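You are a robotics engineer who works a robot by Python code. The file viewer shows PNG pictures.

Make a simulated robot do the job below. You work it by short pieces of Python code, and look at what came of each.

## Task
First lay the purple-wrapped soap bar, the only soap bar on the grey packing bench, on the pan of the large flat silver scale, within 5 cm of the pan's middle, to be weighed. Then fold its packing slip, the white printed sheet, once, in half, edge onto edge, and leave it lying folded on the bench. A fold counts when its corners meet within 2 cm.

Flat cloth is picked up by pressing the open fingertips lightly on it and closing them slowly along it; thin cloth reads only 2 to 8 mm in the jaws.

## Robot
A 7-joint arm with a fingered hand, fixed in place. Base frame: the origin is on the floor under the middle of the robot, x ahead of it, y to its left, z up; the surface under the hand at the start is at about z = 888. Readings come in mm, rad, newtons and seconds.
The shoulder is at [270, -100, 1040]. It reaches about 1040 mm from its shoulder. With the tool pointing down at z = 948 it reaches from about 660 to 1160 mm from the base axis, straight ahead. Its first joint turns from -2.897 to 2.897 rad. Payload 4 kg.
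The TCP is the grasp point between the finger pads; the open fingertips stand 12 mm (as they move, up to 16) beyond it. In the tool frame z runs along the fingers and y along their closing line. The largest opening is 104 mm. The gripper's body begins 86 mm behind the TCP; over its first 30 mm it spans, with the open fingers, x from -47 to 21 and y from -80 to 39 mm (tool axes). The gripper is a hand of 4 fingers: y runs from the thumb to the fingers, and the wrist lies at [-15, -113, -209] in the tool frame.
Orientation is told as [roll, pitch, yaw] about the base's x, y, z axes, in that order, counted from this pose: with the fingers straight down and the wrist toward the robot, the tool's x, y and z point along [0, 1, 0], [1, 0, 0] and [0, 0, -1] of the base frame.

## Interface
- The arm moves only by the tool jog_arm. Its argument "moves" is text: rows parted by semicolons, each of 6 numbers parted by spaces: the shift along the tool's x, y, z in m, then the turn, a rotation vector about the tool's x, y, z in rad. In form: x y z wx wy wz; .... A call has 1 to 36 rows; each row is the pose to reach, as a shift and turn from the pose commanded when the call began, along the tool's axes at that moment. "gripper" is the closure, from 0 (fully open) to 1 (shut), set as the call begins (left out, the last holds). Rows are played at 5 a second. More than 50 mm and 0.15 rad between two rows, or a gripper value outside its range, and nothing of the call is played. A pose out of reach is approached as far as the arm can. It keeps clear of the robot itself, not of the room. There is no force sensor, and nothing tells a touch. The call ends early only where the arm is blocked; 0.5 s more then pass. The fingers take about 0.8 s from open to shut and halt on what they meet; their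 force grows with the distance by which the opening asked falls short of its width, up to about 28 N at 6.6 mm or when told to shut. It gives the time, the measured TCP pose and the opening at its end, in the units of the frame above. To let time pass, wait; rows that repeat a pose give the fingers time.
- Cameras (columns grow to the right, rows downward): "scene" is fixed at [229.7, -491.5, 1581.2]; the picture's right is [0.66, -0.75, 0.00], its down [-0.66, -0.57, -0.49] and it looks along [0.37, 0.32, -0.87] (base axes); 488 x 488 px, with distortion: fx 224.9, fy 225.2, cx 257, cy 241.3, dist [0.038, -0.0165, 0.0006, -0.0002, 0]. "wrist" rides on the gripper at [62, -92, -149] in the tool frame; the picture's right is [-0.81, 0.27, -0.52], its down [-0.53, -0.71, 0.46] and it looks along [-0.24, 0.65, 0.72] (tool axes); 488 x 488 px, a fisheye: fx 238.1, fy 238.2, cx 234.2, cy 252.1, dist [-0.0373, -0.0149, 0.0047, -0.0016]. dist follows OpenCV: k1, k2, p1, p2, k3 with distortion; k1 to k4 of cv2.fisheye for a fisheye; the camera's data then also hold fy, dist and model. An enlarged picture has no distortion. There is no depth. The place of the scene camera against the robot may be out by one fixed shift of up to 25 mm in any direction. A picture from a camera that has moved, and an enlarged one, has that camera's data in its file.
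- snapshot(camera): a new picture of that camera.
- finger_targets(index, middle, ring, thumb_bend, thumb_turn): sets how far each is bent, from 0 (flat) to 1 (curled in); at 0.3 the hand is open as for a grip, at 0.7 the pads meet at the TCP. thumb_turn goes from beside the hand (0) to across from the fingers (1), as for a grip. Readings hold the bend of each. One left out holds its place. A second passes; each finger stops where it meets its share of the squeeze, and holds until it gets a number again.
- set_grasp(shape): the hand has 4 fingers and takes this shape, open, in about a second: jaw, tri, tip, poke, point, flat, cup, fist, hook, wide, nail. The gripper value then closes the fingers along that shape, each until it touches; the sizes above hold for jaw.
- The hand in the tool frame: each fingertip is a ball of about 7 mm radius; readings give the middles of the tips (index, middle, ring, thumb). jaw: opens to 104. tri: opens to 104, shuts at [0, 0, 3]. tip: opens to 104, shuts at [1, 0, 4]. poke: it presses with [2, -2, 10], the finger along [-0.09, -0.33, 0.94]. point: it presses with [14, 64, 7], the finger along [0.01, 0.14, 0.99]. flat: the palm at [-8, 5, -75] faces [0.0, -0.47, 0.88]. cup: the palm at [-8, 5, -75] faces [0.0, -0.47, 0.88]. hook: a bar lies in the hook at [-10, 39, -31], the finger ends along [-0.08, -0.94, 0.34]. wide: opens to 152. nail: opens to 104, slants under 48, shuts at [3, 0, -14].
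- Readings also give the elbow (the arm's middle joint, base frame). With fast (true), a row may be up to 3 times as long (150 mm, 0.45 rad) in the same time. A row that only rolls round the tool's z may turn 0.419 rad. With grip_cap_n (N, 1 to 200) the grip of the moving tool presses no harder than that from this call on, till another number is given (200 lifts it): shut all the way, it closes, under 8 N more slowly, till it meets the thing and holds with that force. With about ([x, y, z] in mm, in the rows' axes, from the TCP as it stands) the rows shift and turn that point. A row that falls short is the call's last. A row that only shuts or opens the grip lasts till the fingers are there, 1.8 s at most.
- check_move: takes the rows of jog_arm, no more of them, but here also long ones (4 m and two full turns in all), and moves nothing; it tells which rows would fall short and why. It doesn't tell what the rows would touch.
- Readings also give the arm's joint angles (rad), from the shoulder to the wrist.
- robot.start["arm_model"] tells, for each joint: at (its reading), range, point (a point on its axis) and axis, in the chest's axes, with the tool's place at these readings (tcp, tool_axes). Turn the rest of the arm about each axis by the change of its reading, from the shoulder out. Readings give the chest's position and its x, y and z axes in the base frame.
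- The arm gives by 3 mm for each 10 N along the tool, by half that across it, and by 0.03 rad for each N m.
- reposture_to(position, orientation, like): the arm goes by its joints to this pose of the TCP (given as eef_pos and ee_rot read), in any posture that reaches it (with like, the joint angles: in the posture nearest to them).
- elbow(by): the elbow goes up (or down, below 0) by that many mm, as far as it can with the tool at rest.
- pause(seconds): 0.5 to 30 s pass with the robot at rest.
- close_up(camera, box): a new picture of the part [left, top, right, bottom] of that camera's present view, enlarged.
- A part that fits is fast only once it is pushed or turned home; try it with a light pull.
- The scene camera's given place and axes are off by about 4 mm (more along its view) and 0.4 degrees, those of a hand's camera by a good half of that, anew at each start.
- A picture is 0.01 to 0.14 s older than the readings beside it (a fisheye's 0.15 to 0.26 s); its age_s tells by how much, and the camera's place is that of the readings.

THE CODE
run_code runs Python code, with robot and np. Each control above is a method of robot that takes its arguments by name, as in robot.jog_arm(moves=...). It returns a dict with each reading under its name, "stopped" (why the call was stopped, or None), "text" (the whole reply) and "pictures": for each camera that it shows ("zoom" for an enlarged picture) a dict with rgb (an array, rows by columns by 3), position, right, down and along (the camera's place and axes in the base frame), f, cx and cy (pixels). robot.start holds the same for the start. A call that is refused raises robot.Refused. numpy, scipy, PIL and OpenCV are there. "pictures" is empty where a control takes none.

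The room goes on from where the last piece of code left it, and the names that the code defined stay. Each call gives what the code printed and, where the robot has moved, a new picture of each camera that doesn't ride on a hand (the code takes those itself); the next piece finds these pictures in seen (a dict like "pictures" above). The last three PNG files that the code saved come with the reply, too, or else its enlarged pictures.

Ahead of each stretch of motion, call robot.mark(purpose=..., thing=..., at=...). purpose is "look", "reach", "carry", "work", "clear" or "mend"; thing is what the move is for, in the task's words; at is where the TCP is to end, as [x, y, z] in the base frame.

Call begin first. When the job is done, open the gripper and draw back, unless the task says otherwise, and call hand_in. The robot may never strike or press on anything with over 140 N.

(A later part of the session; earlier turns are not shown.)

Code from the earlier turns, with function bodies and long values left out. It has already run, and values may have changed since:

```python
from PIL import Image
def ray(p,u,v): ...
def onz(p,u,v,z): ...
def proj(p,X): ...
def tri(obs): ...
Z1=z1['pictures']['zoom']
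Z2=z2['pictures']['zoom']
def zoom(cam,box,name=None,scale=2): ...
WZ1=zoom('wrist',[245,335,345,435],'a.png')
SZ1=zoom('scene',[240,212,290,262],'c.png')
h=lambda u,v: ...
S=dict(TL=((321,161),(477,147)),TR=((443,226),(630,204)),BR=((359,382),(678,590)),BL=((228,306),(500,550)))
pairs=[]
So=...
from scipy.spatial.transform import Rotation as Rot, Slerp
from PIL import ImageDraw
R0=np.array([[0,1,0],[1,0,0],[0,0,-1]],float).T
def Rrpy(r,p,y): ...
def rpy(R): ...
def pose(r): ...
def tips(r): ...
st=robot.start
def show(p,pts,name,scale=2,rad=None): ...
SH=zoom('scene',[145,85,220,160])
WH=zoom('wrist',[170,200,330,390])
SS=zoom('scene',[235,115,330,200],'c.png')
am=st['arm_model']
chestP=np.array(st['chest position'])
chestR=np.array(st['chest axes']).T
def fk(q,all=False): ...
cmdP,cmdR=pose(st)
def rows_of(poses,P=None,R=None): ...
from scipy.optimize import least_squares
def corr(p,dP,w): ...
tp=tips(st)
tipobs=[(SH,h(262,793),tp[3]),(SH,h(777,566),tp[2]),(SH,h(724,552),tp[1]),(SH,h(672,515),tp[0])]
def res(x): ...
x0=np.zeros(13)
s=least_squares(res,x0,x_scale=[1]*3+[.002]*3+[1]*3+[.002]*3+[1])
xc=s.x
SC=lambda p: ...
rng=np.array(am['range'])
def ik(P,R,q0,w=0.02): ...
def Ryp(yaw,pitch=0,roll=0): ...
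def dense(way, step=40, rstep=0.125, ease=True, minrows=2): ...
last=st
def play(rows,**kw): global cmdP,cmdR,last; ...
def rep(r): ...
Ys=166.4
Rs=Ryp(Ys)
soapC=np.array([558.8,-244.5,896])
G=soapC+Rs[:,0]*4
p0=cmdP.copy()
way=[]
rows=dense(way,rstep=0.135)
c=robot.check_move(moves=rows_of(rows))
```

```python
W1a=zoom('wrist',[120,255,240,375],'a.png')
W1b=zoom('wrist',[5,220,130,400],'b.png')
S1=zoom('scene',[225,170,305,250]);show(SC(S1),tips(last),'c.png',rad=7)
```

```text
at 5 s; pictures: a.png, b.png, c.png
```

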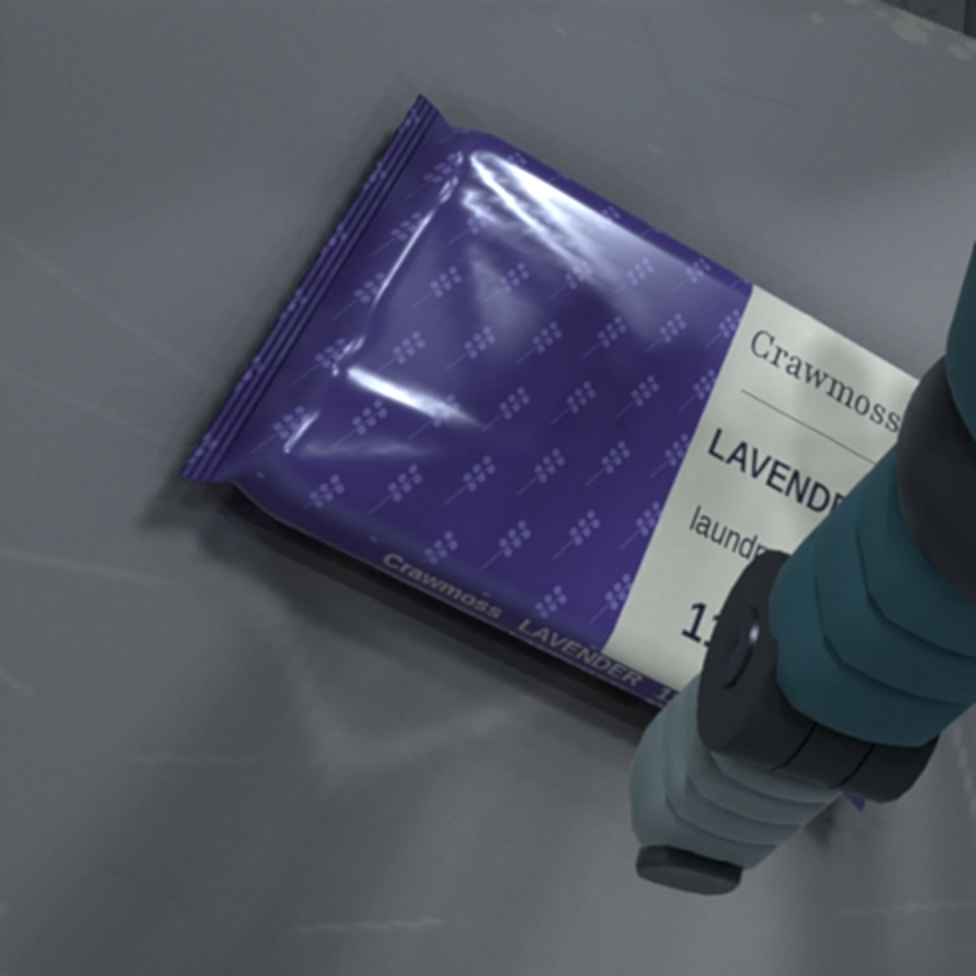

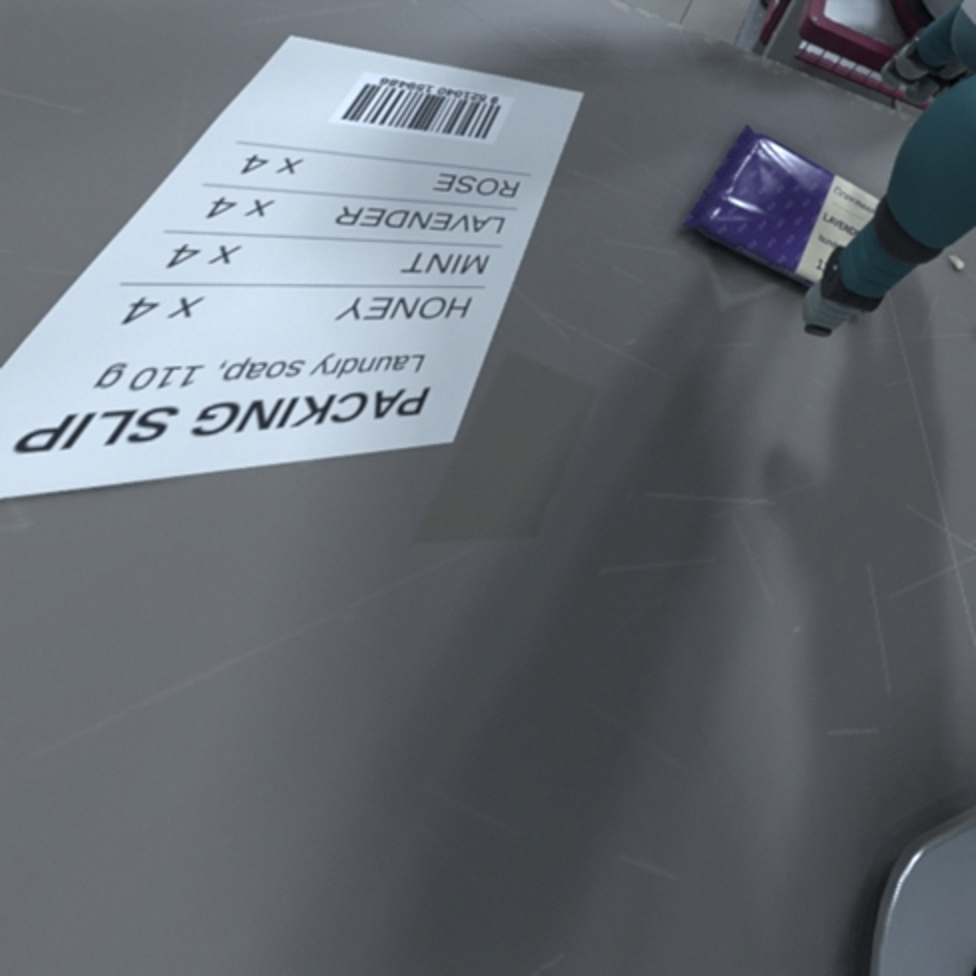

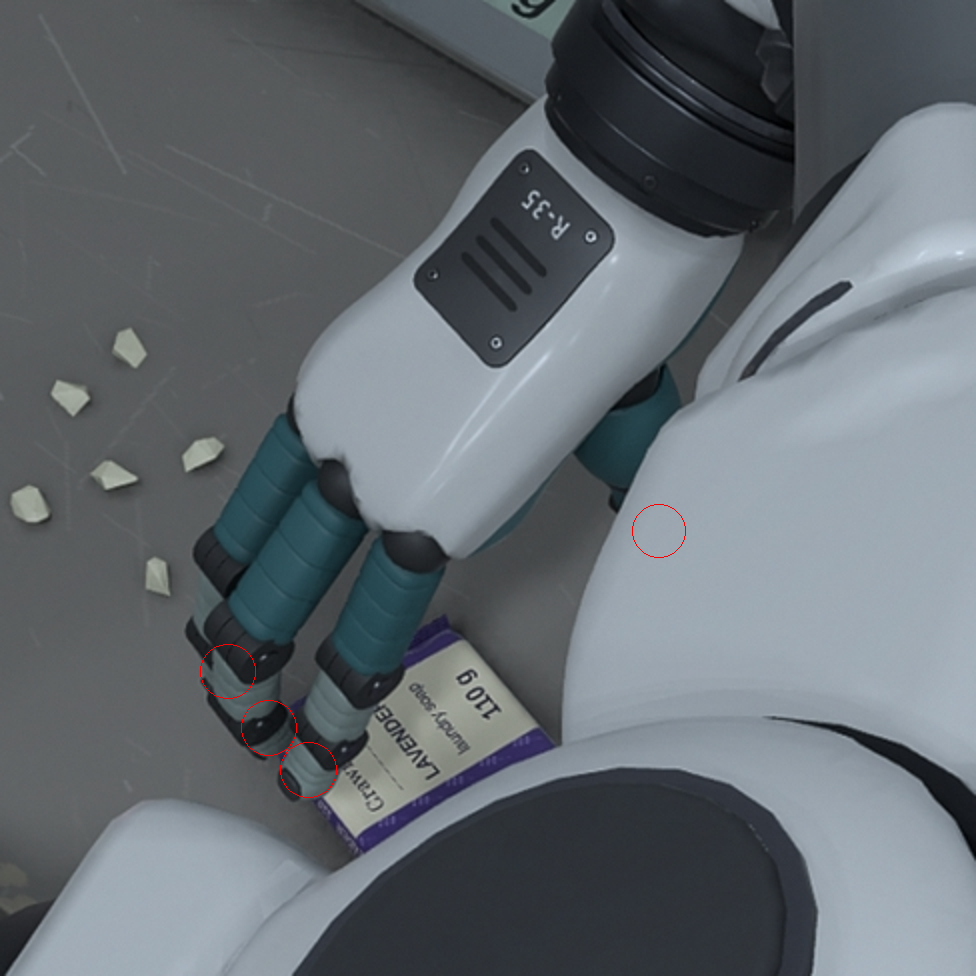

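```python
So1=dict(d=(421,94),c=(181,475),b=(864,809),l4=(752,285),l3=(604,651))
WC0=corr(WZ1,xc[6:9],xc[9:12])
for n,b1 in So1.items():
    a,b=So[n]
    print(n,tri([(SC(SZ1),*h(*a)),(WC0,*h(*b)),(W1a,*h(*b1))]), tri([(WZ1,*h(*b)),(W1a,*h(*b1))]))
S1w=dict(BR=(291,36),BL=(584,93),TL=(453,441))
for n,b1 in S1w.items():
    a,b=S[n]
    print(n,tri([(SC(Z1),*a),(WC0,*h(*b)),(W1b,*h(*b1))]),onz(W1b,*h(*b1),888))
# scale outline from scene zoom
def line(a,b): return np.cross([*a,1],[*b,1])
def inter(l,m): x=np.cross(l,m);return x[:2]/x[2]
Lf=line((90,537),(495,785));Lr=line((570,770),(895,450));Lb=line((490,204),(880,394));Ll=line((75,487),(425,205))
cs=[inter(Lf,Ll),inter(Lf,Lr),inter(Lr,Lb),inter(Lb,Ll)]
for z in (900,910,920):
    X=np.array([onz(SC(SS),*h(*c),z) for c in cs]);print(z,X[:,:2].tolist(),X.mean(0))
# display text in both
WHc=corr(WH,xc[6:9],xc[9:12])
print(tri([(SC(SS),*h(316,586)),(WHc,*h(409,237))]),tri([(SC(SS),*h(257,582)),(WHc,*h(374,235))]))
```

```text
d (array([ 511.23, -293.48,  895.03]), [np.float64(1.3939160470488332), np.float64(0.6320782473092523), np.float64(1.7121474647636457)]) (array([ 511.18, -293.48,  890.94]), [np.float64(2.3955123253359525), np.float64(2.3955123253358974)])
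c (array([ 578.52, -309.71,  897.1 ]), [np.float64(0.6734388054734792), np.float64(0.48386015344153044), np.float64(1.0062428536716141)]) (array([ 578.9 , -309.41,  892.62]), [np.float64(1.966066301389127), np.float64(1.966066301389214)])
b (array([ 605.32, -197.37,  894.91]), [np.float64(1.60400199487851), np.float64(0.8308464279824799), np.float64(1.9839159928650119)]) (array([ 605.23, -195.68,  890.6 ]), [np.float64(2.0213755191657836), np.float64(2.0213755191660665)])
l4 (array([ 529.13, -231.25,  900.47]), [np.float64(1.883506541553817), np.float64(0.8102264055609704), np.float64(2.4217220498021264)]) (array([ 528.74, -230.82,  896.05]), [np.float64(2.4876016377279404), np.float64(2.487601637727958)])
l3 (array([ 590.57, -246.55,  901.74]), [np.float64(1.3116544228323428), np.float64(0.3336716608589883), np.float64(1.4043542091942094)]) (array([ 590.81, -245.78,  897.2 ]), [np.float64(1.499960073159908), np.float64(1.499960073159816)])
BR (array([ 535.01, -484.28,  887.16]), [np.float64(0.33549181769554326), np.float64(0.4639791266871314), np.float64(0.5207982773765883)]) [ 535.83 -483.95  888.  ]
BL (array([ 519.98, -379.87,  886.94]), [np.float64(0.9917032408775714), np.float64(0.34645405245882616), np.float64(1.0879775591732004)]) [ 520.54 -380.74  888.  ]
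TL (array([ 666.25, -358.97,  887.63]), [np.float64(0.33847145357254665), np.float64(0.5451887199665737), np.float64(0.7951485738697621)]) [ 665.53 -359.35  888.  ]
900 [[778.5895380346194, 76.22897616970153], [783.117920015229, -175.56361579404592], [1072.4007329072654, -167.88343293099047], [1060.6170211308252, 85.67754466291507]] [923.68 -45.39 900.  ]
910 [[770.6104087569033, 67.80749206451077], [775.0715359821615, -180.24551935052784], [1060.0579699707132, -172.67940125093992], [1048.4492678679376, 77.11573203306529]] [913.55 -52.   910.  ]
920 [[762.6312794791872, 59.386007959320125], [767.0251519490942, -184.92742290700977], [1047.7152070341608, -177.4753695708893], [1036.28151460505, 68.55391940321539]] [903.41 -58.62 920.  ]
(array([808.54, -44.91, 911.92]), [np.float64(0.4534557424984056), np.float64(0.45345574249858817)]) (array([795.1 , -25.52, 911.87]), [np.float64(0.06389211077128079), np.float64(0.06389211077158045)])
at 5 s; pictures: none, as the robot has not moved
```

```python
pb=onz(SC(Z2),379,209,915);print('pole base',pb)
for z in (1050,1100,1150): print(z,proj(SC(Z2),[pb[0],pb[1],z]),[onz(SC(Z2),u,v,z) for u,v in [(378,88),(437,117),(408,60),(466,88),(445,55)]])
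soapC=np.array([558.3,-245.5,896])
G=soapC+Rs[:,0]*4-np.array([0.6,0.7,0]);G[2]=905.3
robot.mark(purpose='reach',thing='purple-wrapped soap bar',at=[float(x) for x in G])
r=play(dense([(G,Rs)],step=22));rep(r)
r=play([(G,Rs)]*3,gripper=1.0,grip_cap_n=14);rep(r)
W2=robot.snapshot(camera='wrist')['pictures']['wrist']
Image.fromarray(W2['rgb']).resize((976,976),Image.BICUBIC).save('a.png')
```

```text
pole base [1012.85 -336.15  915.  ]
1050 [[423.66 120.58]] [array([1029.91, -267.73, 1050.  ]), array([1028.8, -344.7, 1050. ]), array([1102.11, -268.31, 1050.  ]), array([1099.62, -345.95, 1050.  ]), array([1141.55, -297.6 , 1050.  ])]
1100 [[443.75  80.78]] [array([ 954.57, -289.04, 1100.  ]), array([ 953.56, -358.66, 1100.  ]), array([1019.87, -289.56, 1100.  ]), array([1017.62, -359.79, 1100.  ]), array([1055.54, -316.06, 1100.  ])]
1150 [[466.31  36.06]] [array([ 879.23, -310.36, 1150.  ]), array([ 878.32, -372.62, 1150.  ]), array([ 937.63, -310.82, 1150.  ]), array([ 935.61, -373.63, 1150.  ]), array([ 969.53, -334.52, 1150.  ])]
t 7.5 pos [ 555.5 -247.8  907.2] err [-1.26  2.29  1.9 ] rot err deg [0.18 0.02 0.04] w 103.7 bend [0.3, 0.3, 0.3, 0.3, 0.97] 
 tips [[6.0, 58.2, 3.3], [-11.0, 58.9, 4.7], [-28.5, 59.3, 0.0], [-0.5, -58.9, 2.0]] 
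 q [-1.742, -1.08, -1.67, 2.203, -0.703, 1.62, -2.274] elbow [372.7, -462.7, 1234.2]
t 9.8 pos [ 556.1 -248.1  908.5] err [-0.66  1.99  3.2 ] rot err deg [0.18 0.02 0.04] w 61.7 bend [0.46, 0.46, 0.49, 0.47, 1.0] 
 tips [[6.2, 37.6, 4.3], [-11.2, 39.3, 3.9], [-27.2, 35.3, -0.1], [0.1, -39.7, 3.0]] 
 q [-1.738, -1.08, -1.667, 2.203, -0.702, 1.621, -2.276] elbow [372.3, -463.5, 1238.0]
at 10 s; pictures: scene, a.png
```

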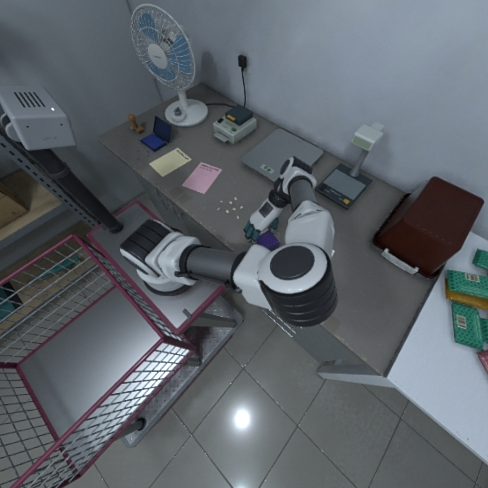

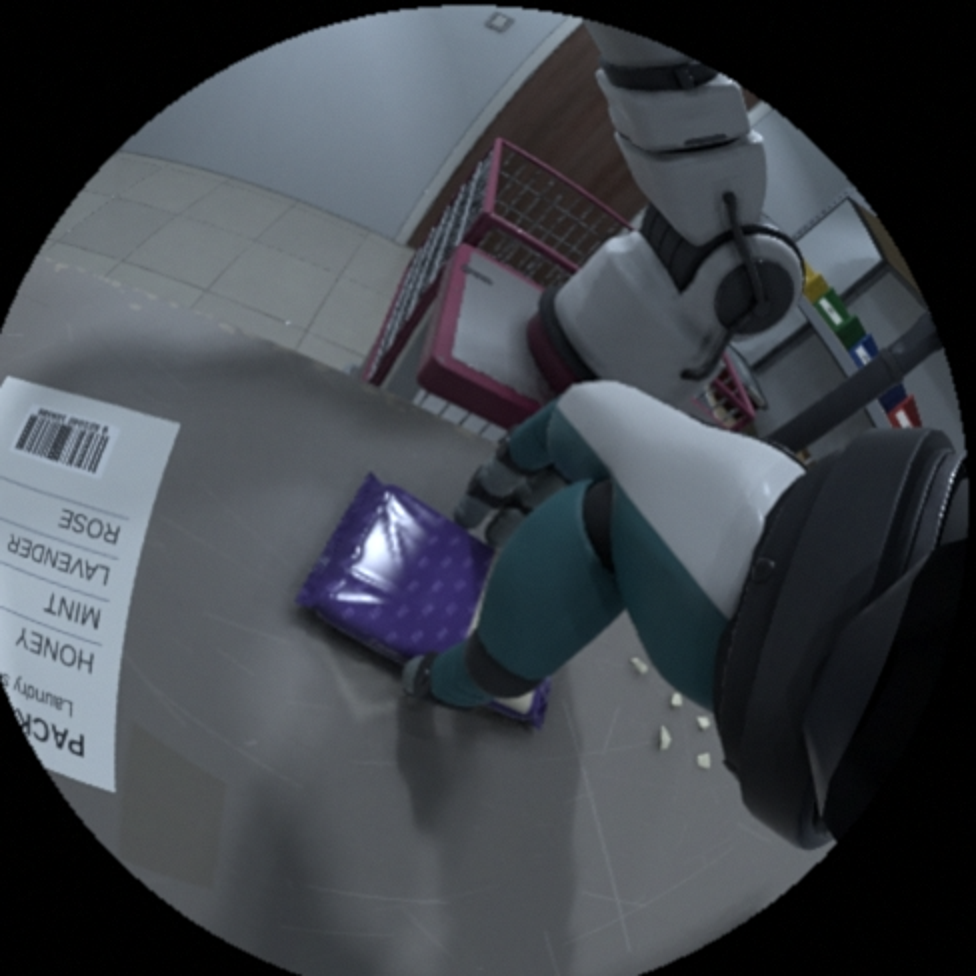

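```python
W2a=zoom('wrist',[140,215,300,375],'a.png')
S2=zoom('scene',[235,205,295,265]);show(SC(S2),tips(last),'c.png',rad=7)
print(tips(last))
```

```text
[[ 518.09 -245.3   904.22]
 [ 520.52 -227.99  904.67]
 [ 528.16 -213.38  908.72]
 [ 594.67 -257.49  905.46]]
at 10 s; pictures: a.png, c.png
```

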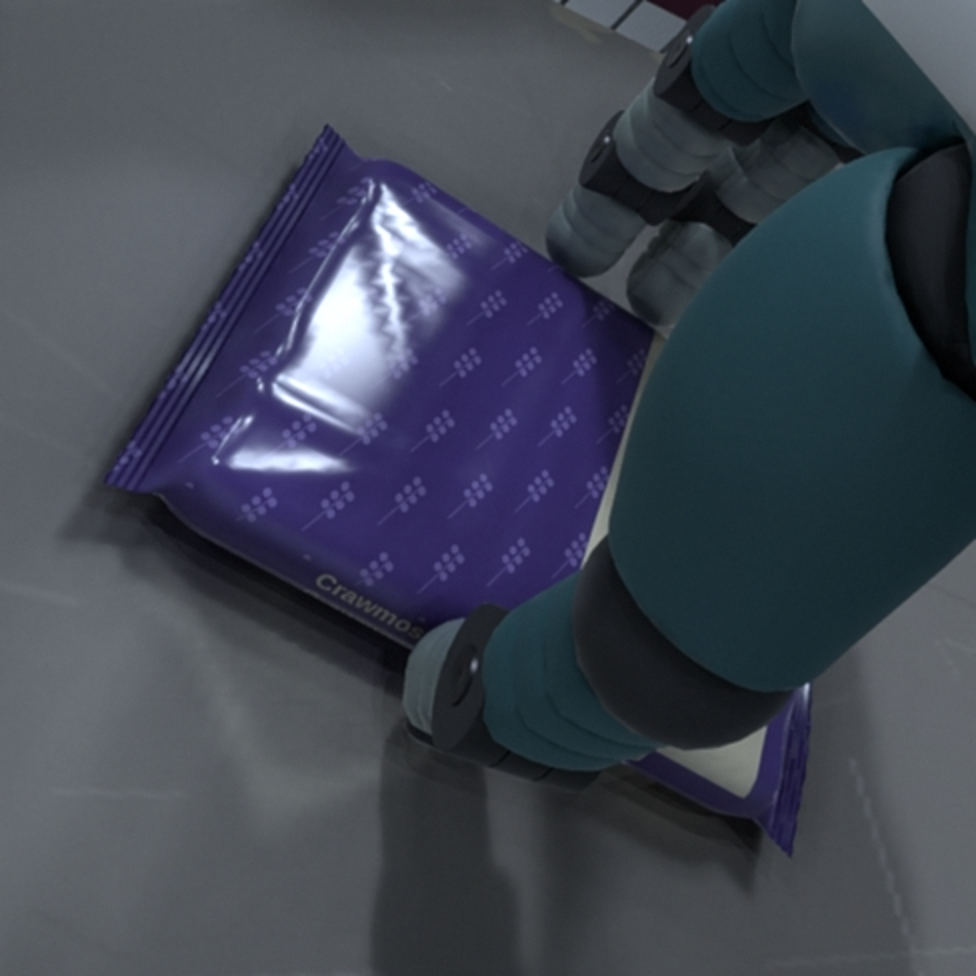

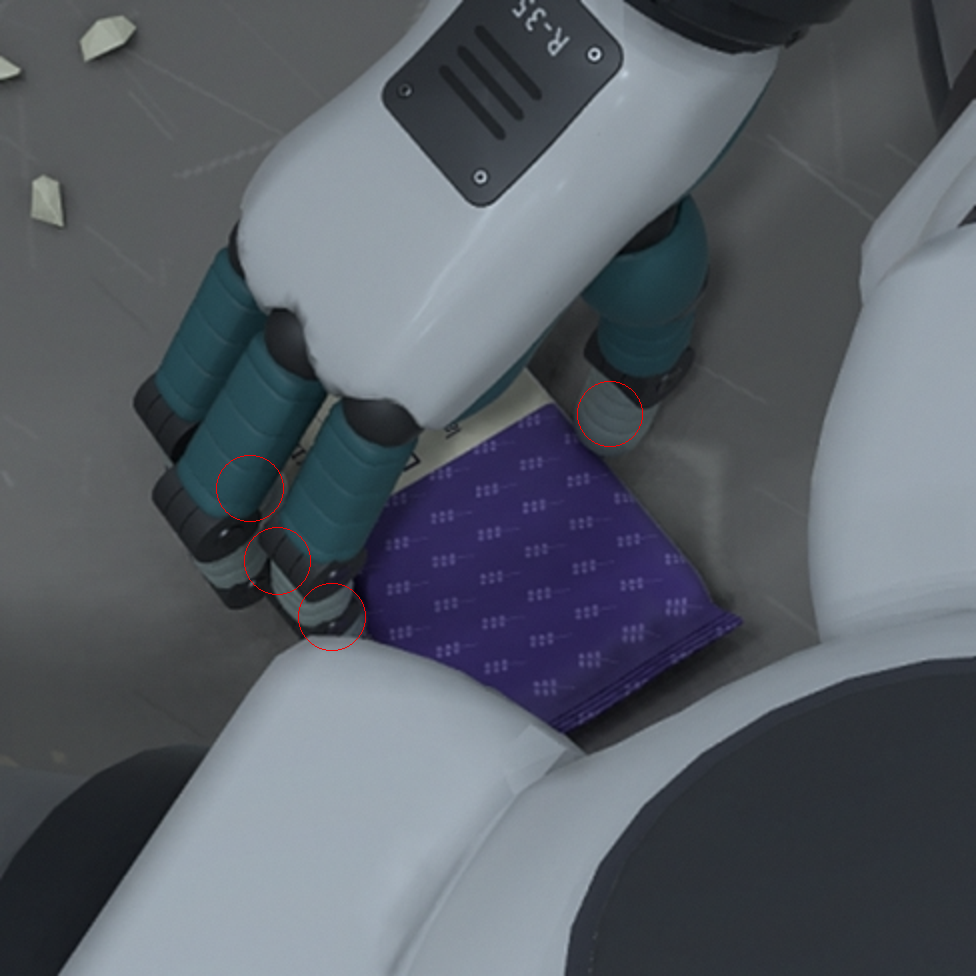

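```python
G2=G+np.array([0.8,-0.8,0]);G2[2]=899.0
robot.mark(purpose='mend',thing='purple-wrapped soap bar',at=[float(x) for x in G2])
r=play([(G,Rs),(G*.7+G2*.3,Rs),(G*.25+G2*.75,Rs),(G2,Rs)],gripper=0.25);rep(r)
r=play([(G2,Rs)]*2,gripper=1.0,grip_cap_n=14);rep(r)
print(tips(r))
W3a=zoom('wrist',[140,215,300,375],'a.png')
```

```text
t 11.5 pos [ 557.1 -249.7  900. ] err [-0.46  1.19  1.  ] rot err deg [0.18 0.02 0.04] w 78.6 bend [0.4, 0.4, 0.4, 0.4, 0.99] 
 tips [[5.8, 46.3, 3.6], [-11.4, 46.1, 3.5], [-27.4, 46.4, 0.4], [0.5, -46.8, 2.7]] 
 q [-1.747, -1.091, -1.684, 2.201, -0.716, 1.614, -2.272] elbow [376.1, -463.6, 1232.4]
t 12.9 pos [ 557.1 -249.5  900.2] err [-0.46  1.39  1.2 ] rot err deg [0.18 0.02 0.1 ] w 64.5 bend [0.46, 0.46, 0.46, 0.45, 0.99] 
 tips [[6.7, 38.3, 3.3], [-10.9, 39.5, 4.1], [-28.2, 39.0, 0.6], [0.0, -40.2, 2.8]] 
 q [-1.747, -1.091, -1.682, 2.201, -0.716, 1.613, -2.272] elbow [375.0, -466.5, 1230.1]
[[ 518.29 -247.06  896.92]
 [ 521.23 -229.67  896.17]
 [ 525.76 -212.97  899.72]
 [ 596.19 -258.87  897.36]]
at 13 s; pictures: scene, a.png
```

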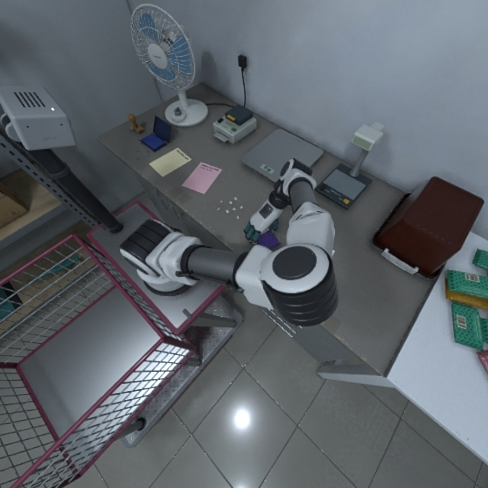

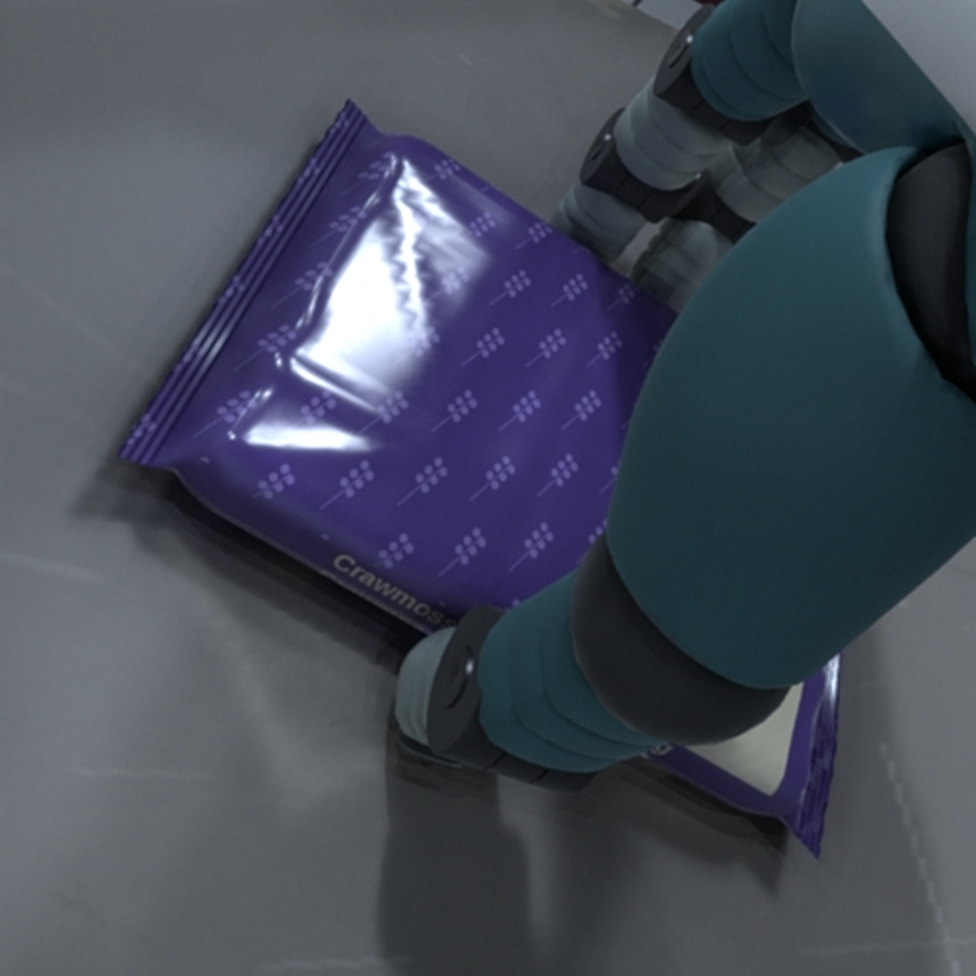

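```python
from scipy.interpolate import CubicSpline, PchipInterpolator
def bez(pts,n=24):
    from math import comb
    pts=np.array(pts,float);m=len(pts)-1
    return [sum(comb(m,k)*t**k*(1-t)**(m-k)*pts[k] for k in range(m+1)) for t in np.linspace(0,1,n+1)[1:]]
sm=lambda t:np.clip(t,0,1)**2*(3-2*np.clip(t,0,1))
Yp=91.5;Rp=Ryp(Yp)
T=np.array([915,-53,0.])+Rp[:,0]*4;T[2]=948
A=cmdP+[0,0,18]
cur=bez([A,A+[0,0,110],T+[-40,-20,85],T])
way=[(A,Rs)]+[(P,Ryp(Ys+(Yp-Ys)*sm((i+1)/24))) for i,P in enumerate(cur)]
rows=dense(way,step=32,rstep=0.11);print(len(rows))
c=robot.check_move(moves=rows_of(rows));print(c['text'])
if 'every row' in c['text']:
    robot.mark(purpose='carry',thing='purple-wrapped soap bar',at=[float(T[0]),float(T[1]),923.5])
    r=play(rows);rep(r)
    W4=robot.snapshot(camera='wrist')['pictures']['wrist']
    Image.fromarray(W4['rgb']).resize((976,976),Image.BICUBIC).save('a.png')
    S4=zoom('scene',[235,115,330,200],'b.png')
```

```text
17
every row is in reach
fingertips at the last pose, as now bent (base frame): [[903.0, -13.0, 946.0], [920.0, -12.0, 946.0], [937.0, -12.0, 950.0], [911.0, -92.0, 947.0]]
t 16.8 pos [909.7 -52.5 947.8] err [-1.3  0.6 -0.2] rot err deg [-0.06  0.11  0.12] w 64.1 bend [0.46, 0.46, 0.46, 0.45, 1.0] 
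 tips [[6.7, 38.3, 3.3], [-10.9, 39.5, 4.1], [-28.2, 39.0, 0.6], [0.0, -40.2, 2.8]] 
 q [-2.457, -1.056, -1.998, 1.375, -0.309, 1.086, -1.351] elbow [582.9, -311.3, 1236.4]
at 17 s; pictures: scene, a.png, b.png
```

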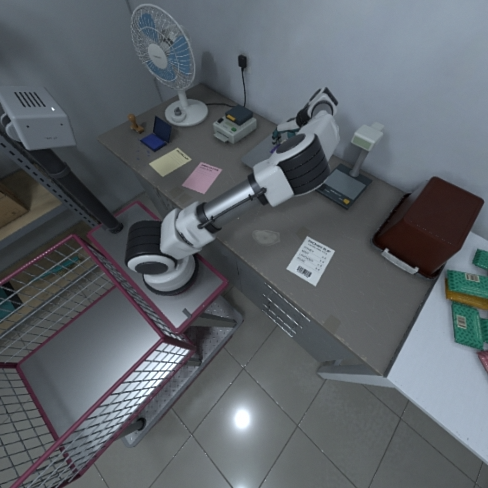

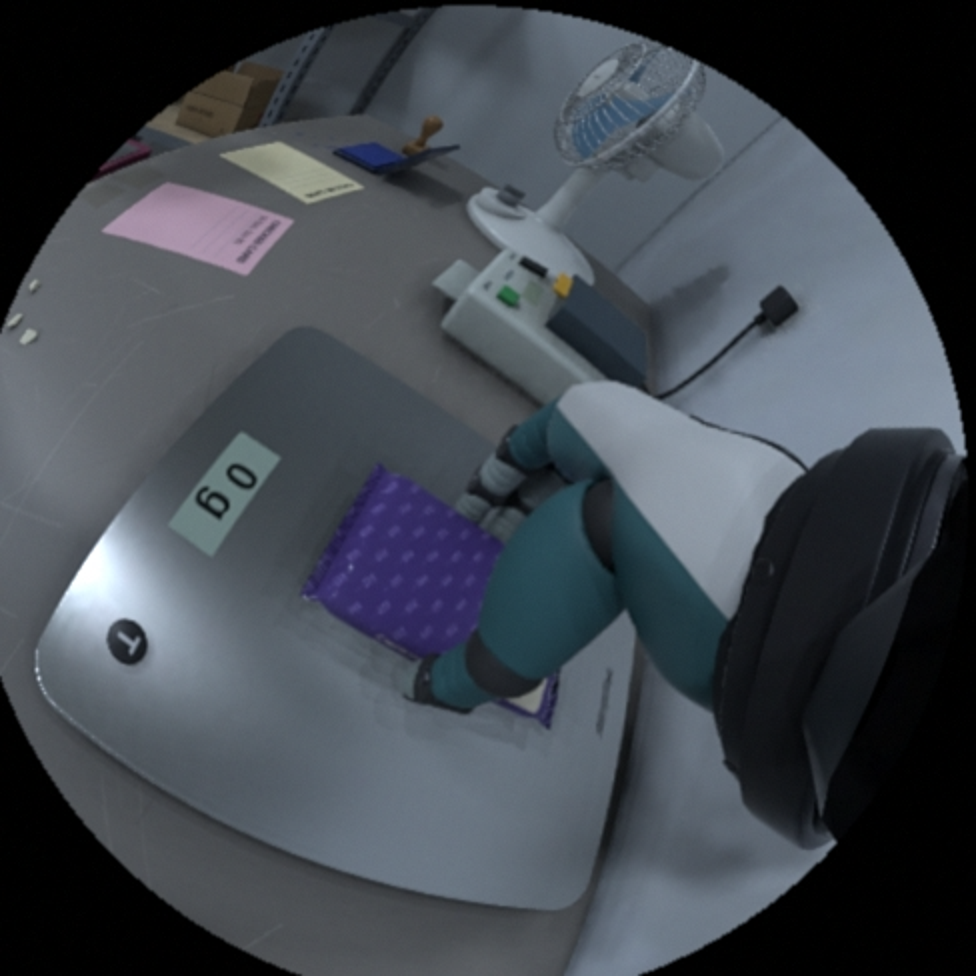

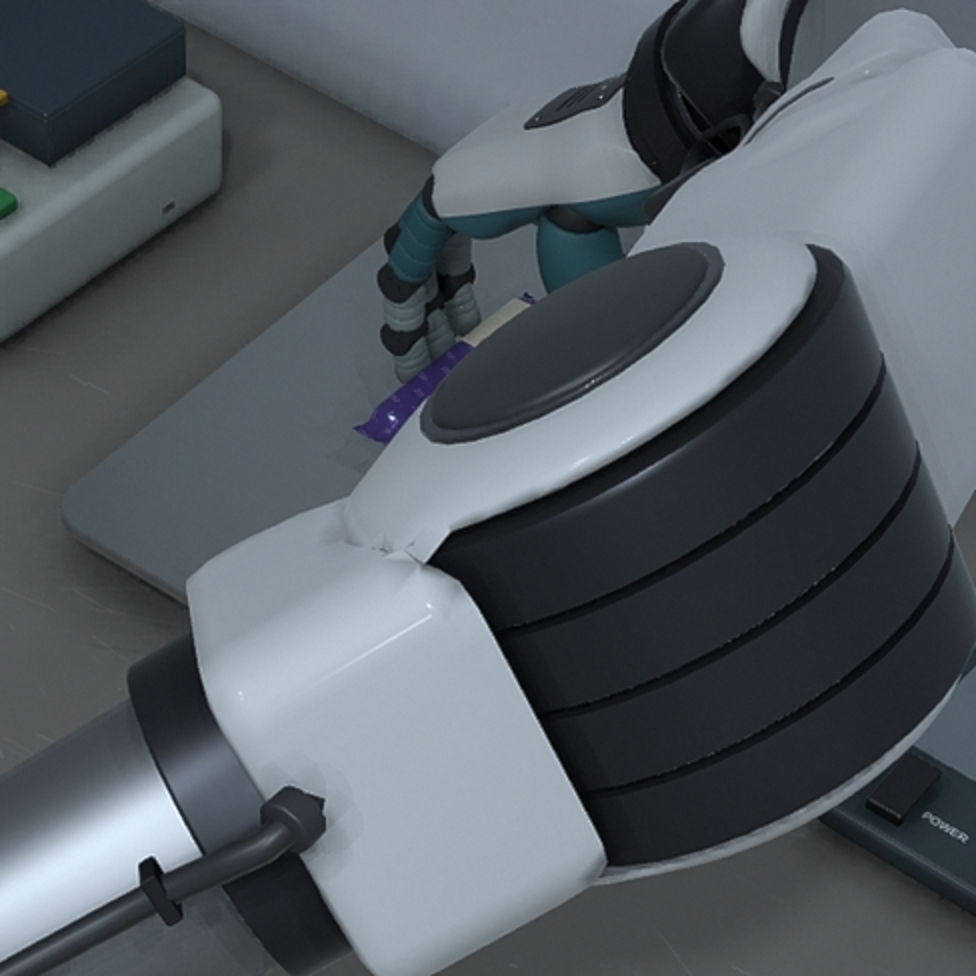

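```python
for a,b in [((257,582),(241,431)),((293,550),(281,458)),((411,619),(211,557)),((376,652),(169,525)),((316,586),(241,476))]:
    print(tri([(SC(SS),*h(*a)),(W4,*h(*b))]))
print(tri([(WHc,*h(409,237)),(W4,*h(241,476))]))
for uv in [(200,420),(100,535),(400,385),(200,812),(450,897),(612,800),(630,720)]: print(onz(W4,*h(*uv),912))
```

```text
(array([790.86, -27.47, 918.05]), [np.float64(1.939956176863371), np.float64(1.9399561768633433)])
(array([814.19, -26.55, 917.93]), [np.float64(1.7680110858052671), np.float64(1.7680110858052964)])
(array([816.24, -84.88, 916.6 ]), [np.float64(2.4854379654182854), np.float64(2.4854379654182988)])
(array([793.65, -85.2 , 916.22]), [np.float64(2.930466139761771), np.float64(2.9304661397617005)])
(array([805.08, -46.12, 917.41]), [np.float64(1.895656643151558), np.float64(1.8956566431516522)])
(array([804.28, -43.28, 916.04]), [np.float64(0.10159521969773473), np.float64(0.10159521969775887)])
[768.55 -29.78 912.  ]
[ 768.63 -104.26  912.  ]
[837.87  69.74 912.  ]
[ 858.88 -174.15  912.  ]
[ 967.63 -169.36  912.  ]
[1048.12  -97.08  912.  ]
[1049.29  -45.78  912.  ]
at 17 s; pictures: none, as the robot has not moved
```

```python
T2=T+np.array([-2,-2,0]);T2[2]=928.5
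robot.mark(purpose='carry',thing='purple-wrapped soap bar',at=[float(x) for x in T2])
r=play([(T+(T2-T)*f,Rp) for f in (.2,.55,.8,.93,1)]);rep(r)
W5=zoom('wrist',[60,190,300,400],'a.png')
```

```text
t 18.0 pos [909.2 -54.7 930.3] err [0.2 0.4 1.8] rot err deg [-0.06 -0.    0.12] w 64.1 bend [0.46, 0.46, 0.46, 0.45, 1.0] 
 tips [[6.7, 38.3, 3.3], [-10.9, 39.5, 4.1], [-28.2, 39.0, 0.6], [0.0, -40.2, 2.8]] 
 q [-2.454, -1.077, -2.005, 1.391, -0.325, 1.061, -1.36] elbow [586.4, -313.6, 1226.2]
at 18 s; pictures: scene, a.png
```

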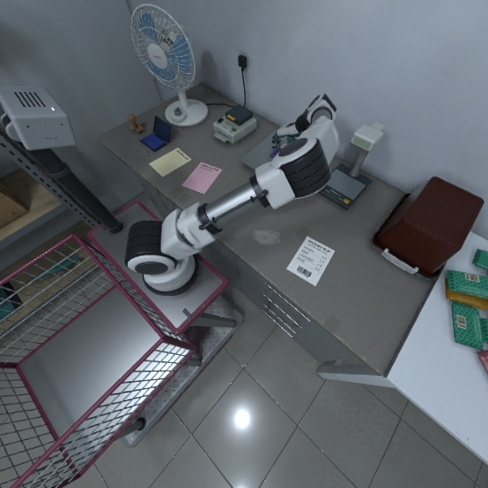

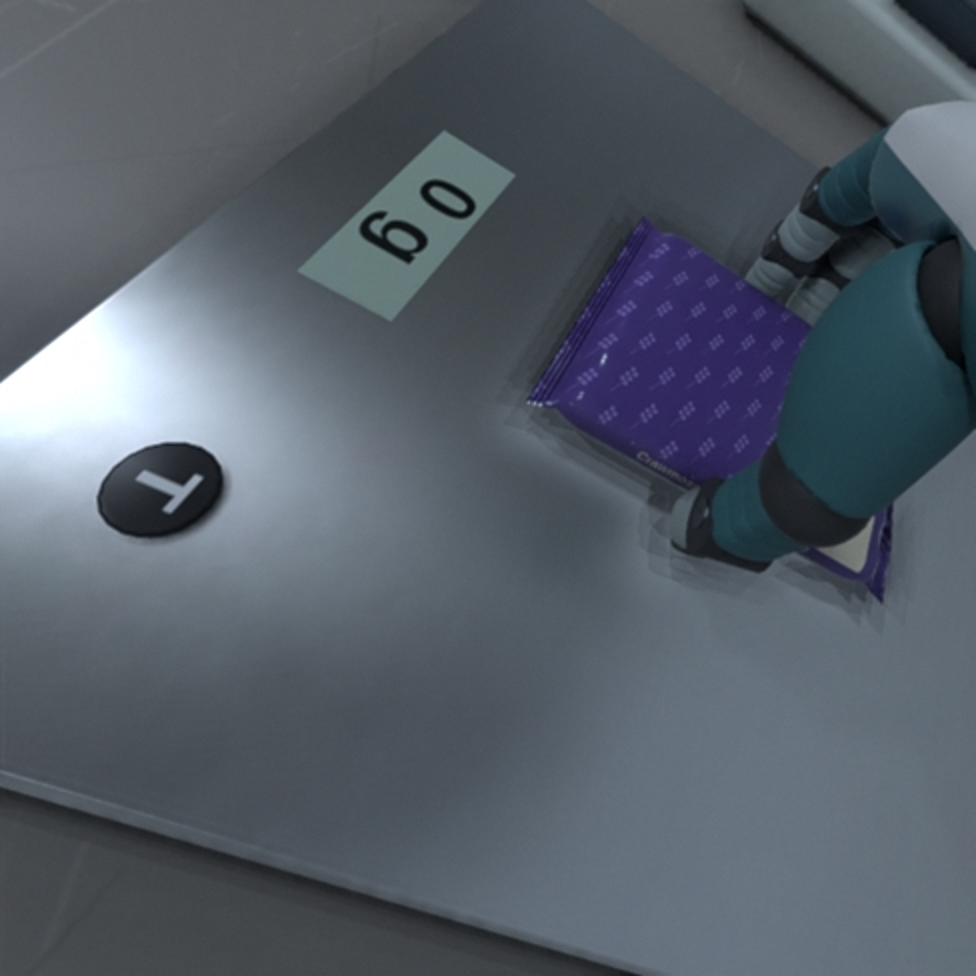

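```python
T3=T2.copy();T3[2]=926.0
r=play([(T3,Rp),(T3,Rp)]);rep(r)
W5=zoom('wrist',[60,190,300,400],'a.png')
```

```text
t 18.6 pos [908.9 -53.8 928. ] err [-0.1  1.3  2. ] rot err deg [-0.06 -0.    0.12] w 64.1 bend [0.46, 0.46, 0.46, 0.45, 1.0] 
 tips [[6.7, 38.3, 3.3], [-10.9, 39.5, 4.1], [-28.2, 39.0, 0.6], [0.0, -40.2, 2.8]] 
 q [-2.454, -1.08, -2.007, 1.393, -0.326, 1.058, -1.36] elbow [585.9, -315.1, 1227.0]
at 19 s; pictures: scene, a.png
```

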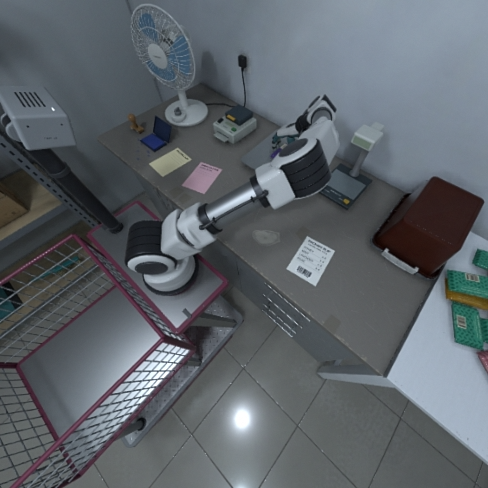

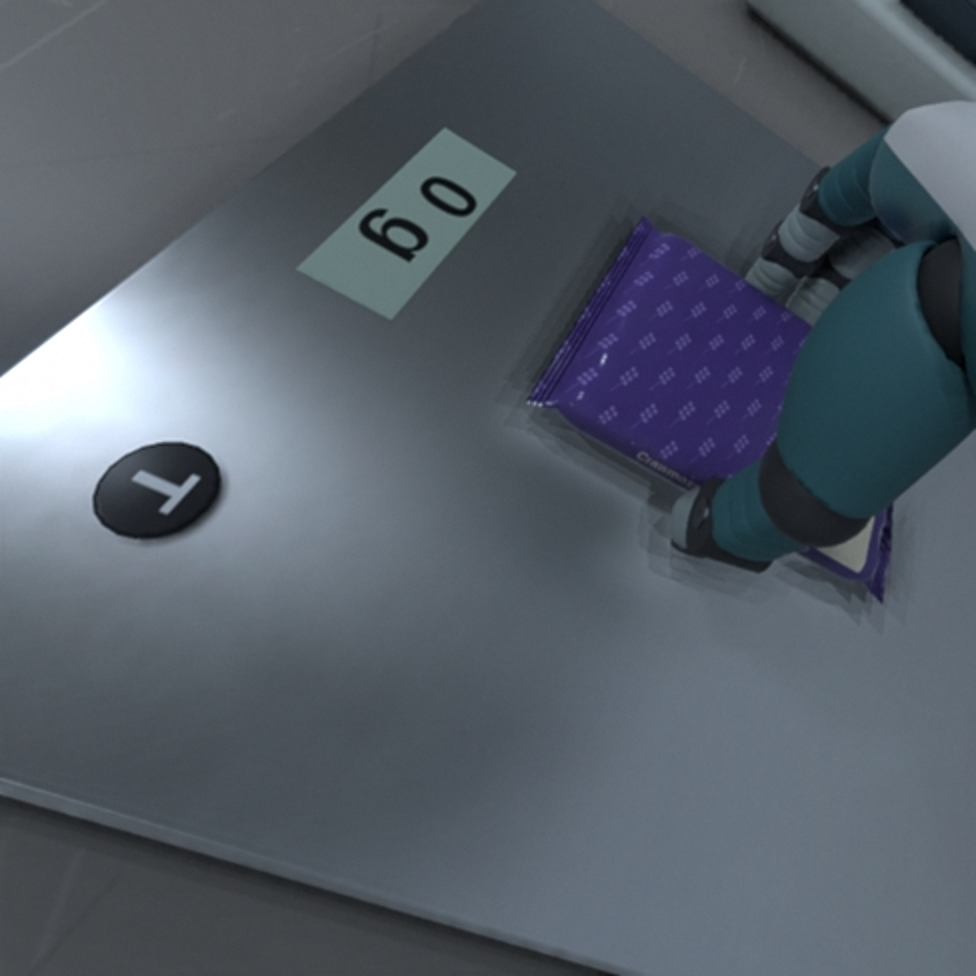

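```python
for a,b,c in [((257,582),(241,431),(446,127)),((293,550),(281,458),(517,173)),((411,619),(211,557),(390,320)),((376,652),(169,525),(296,269)),((316,586),(241,476),(448,196))]:
    print(tri([(SC(SS),*h(*a)),(W5,*h(*c))]), tri([(W4,*h(*b)),(W5,*h(*c))])[0])
print(tri([(WHc,*h(409,237)),(W5,*h(448,196))]),tri([(WH,*h(409,237)),(W5,*h(448,196))]))
W5b=zoom('wrist',[150,280,230,360],'a.png')
```

```text
(array([793.09, -26.25, 915.19]), [np.float64(1.2836445112311996), np.float64(1.2836445112311314)]) [783.4   -7.63 892.2 ]
(array([816.31, -25.61, 915.19]), [np.float64(0.9638966847805444), np.float64(0.9638966847804757)]) [809.95  -6.37 891.14]
(array([818.19, -84.44, 914.44]), [np.float64(1.6661856613479866), np.float64(1.6661856613478452)]) [809.95 -69.63 880.75]
(array([795.1 , -85.29, 914.51]), [np.float64(1.9060078439731194), np.float64(1.9060078439731818)]) [777.42 -64.37 865.6 ]
(array([807.07, -45.41, 914.87]), [np.float64(1.0516922350541074), np.float64(1.0516922350540803)]) [797.98 -25.92 885.62]
(array([806.44, -43.89, 913.91]), [np.float64(0.35504537877934383), np.float64(0.35504537877935094)]) (array([806.67, -41.59, 912.17]), [np.float64(0.9390249506922809), np.float64(0.939024950692109)])
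at 19 s; pictures: a.png
```

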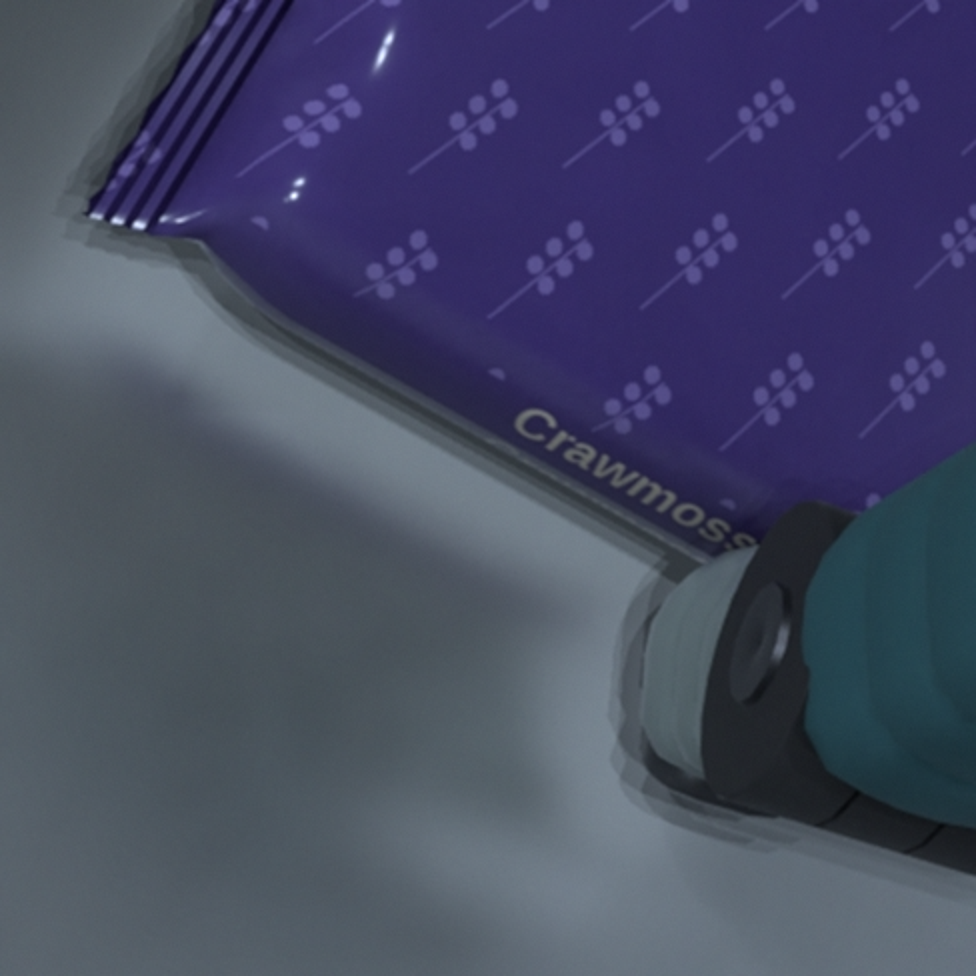

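```python
T3[2]=922.0
r=play([(T3+[0,0,1.5],Rp),(T3,Rp),(T3,Rp)]);rep(r)
W6=zoom('wrist',[60,190,300,400],'a.png')
W6b=zoom('wrist',[150,280,230,360],'b.png')
```

```text
t 19.3 pos [908.8 -54.  925. ] err [-0.2  1.1  3. ] rot err deg [-0.17 -0.    0.12] w 64.1 bend [0.46, 0.46, 0.46, 0.45, 1.0] 
 tips [[6.7, 38.3, 3.3], [-10.9, 39.5, 4.1], [-26.7, 39.6, -0.3], [0.0, -40.2, 2.8]] 
 q [-2.454, -1.084, -2.009, 1.396, -0.33, 1.051, -1.36] elbow [590.7, -317.9, 1224.1]
at 19 s; pictures: scene, a.png, b.png
```

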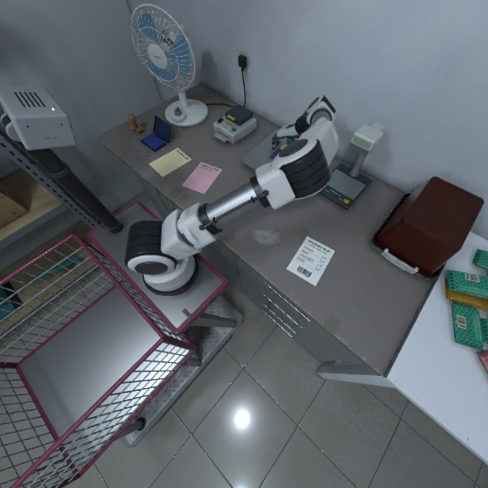

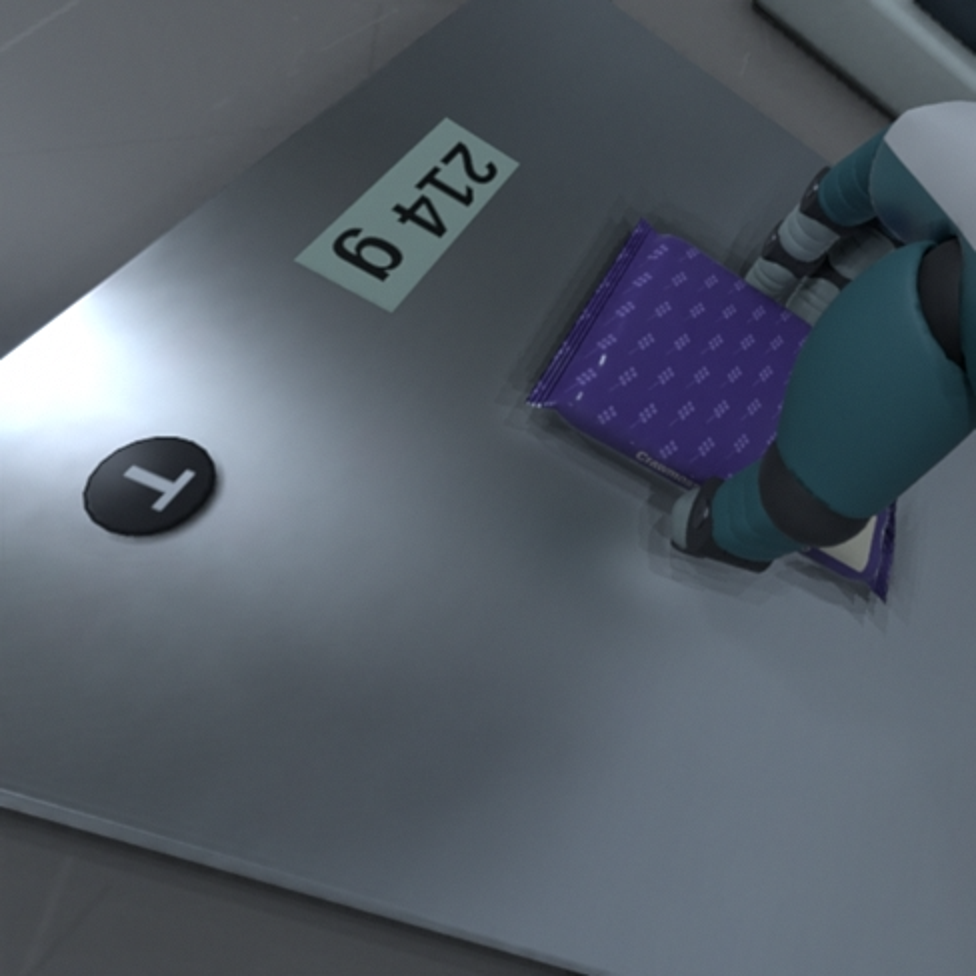

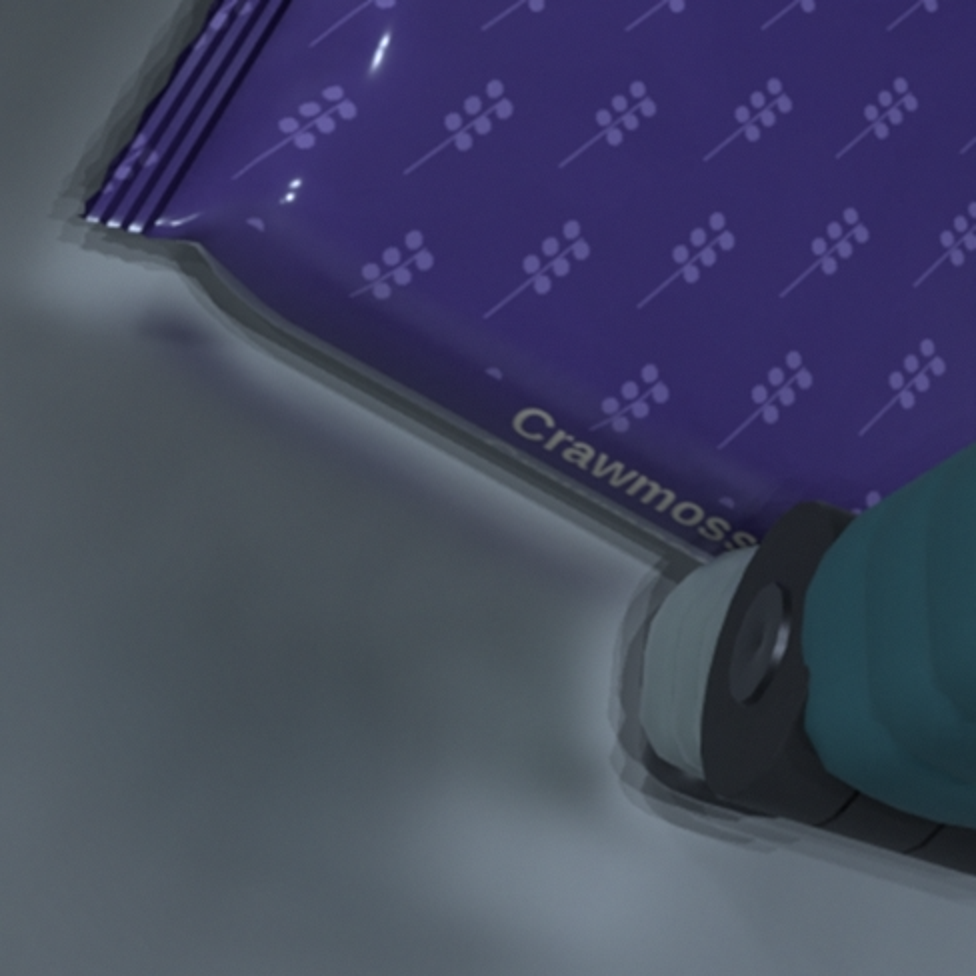

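```python
slip=dict(TL=np.array([666.3,-359.0]),TR=np.array([680.9,-462.7]),BR=np.array([535.0,-484.2]),BL=np.array([520.0,-379.8]))
slipC=np.mean(list(slip.values()),0);ax=slip['TL']+slip['TR']-slip['BL']-slip['BR'];Yk=np.degrees(np.arctan2(ax[1],ax[0]));print(slipC,Yk)
Rk=Ryp(Yk)
H=np.r_[slipC,925.]+Rk[:,0]*2
U=T3+[0,0,38]
cur=bez([U,U+[-10,-10,70],H+[30,40,110],H])
way=[(P,Ryp(Yp+(Yk-Yp)*sm((i+1)/23))) for i,P in enumerate(cur)]
c=robot.check_move(moves=rows_of([(U,Rp)]+way));print(c['text'])
if 'every row' in c['text']:
    robot.mark(purpose='clear',thing='purple-wrapped soap bar',at=[float(x) for x in U])
    r=play([(T3+[0,0,z],Rp) for z in (0.5,1.5,6,20,38)],gripper=0.12);rep(r)
    W7=zoom('wrist',[60,190,300,400],'a.png')
    robot.mark(purpose='reach',thing='packing slip',at=[float(H[0]),float(H[1]),897.0])
    rows=dense(way,step=38,rstep=0.12);print(len(rows))
    r=play(rows,gripper=0.64);rep(r)
    W8=robot.snapshot(camera='wrist')['pictures']['wrist'];r8=r
    Image.fromarray(W8['rgb']).resize((976,976),Image.BICUBIC).save('b.png')
    S8=zoom('scene',[235,115,330,200],'c.png')
```

```text
[ 600.55 -421.43] 8.237135586981575
every row is in reach
fingertips at the last pose, as now bent (base frame): [[637.0, -406.0, 922.0], [640.0, -423.0, 922.0], [642.0, -439.0, 926.0], [560.0, -424.0, 923.0]]
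t 21.4 pos [907.4 -53.4 960.3] err [-1.6  1.7  0.3] rot err deg [-0.17 -0.    0.12] w 93.4 bend [0.34, 0.35, 0.35, 0.33, 0.98] 
 tips [[5.8, 53.3, 3.8], [-10.6, 52.7, 3.8], [-27.5, 52.9, 1.2], [-0.5, -53.6, 3.5]] 
 q [-2.45, -1.047, -1.976, 1.368, -0.316, 1.107, -1.337] elbow [580.3, -311.2, 1239.9]
17
t 25.3 pos [ 600.1 -418.2  926.5] err [-0.16  1.25  1.5 ] rot err deg [ 0.01 -0.06  0.13] w 38.2 bend [0.56, 0.55, 0.55, 0.55, 1.0] 
 tips [[6.4, 26.2, 3.9], [-11.1, 26.2, 4.3], [-27.1, 26.4, 0.7], [0.8, -26.4, 3.2]] 
 q [-1.185, -0.637, -1.957, 2.243, -0.051, 0.293, -1.056] elbow [204.4, -361.6, 1372.9]
at 25 s; pictures: scene, a.png, b.png, c.png
```

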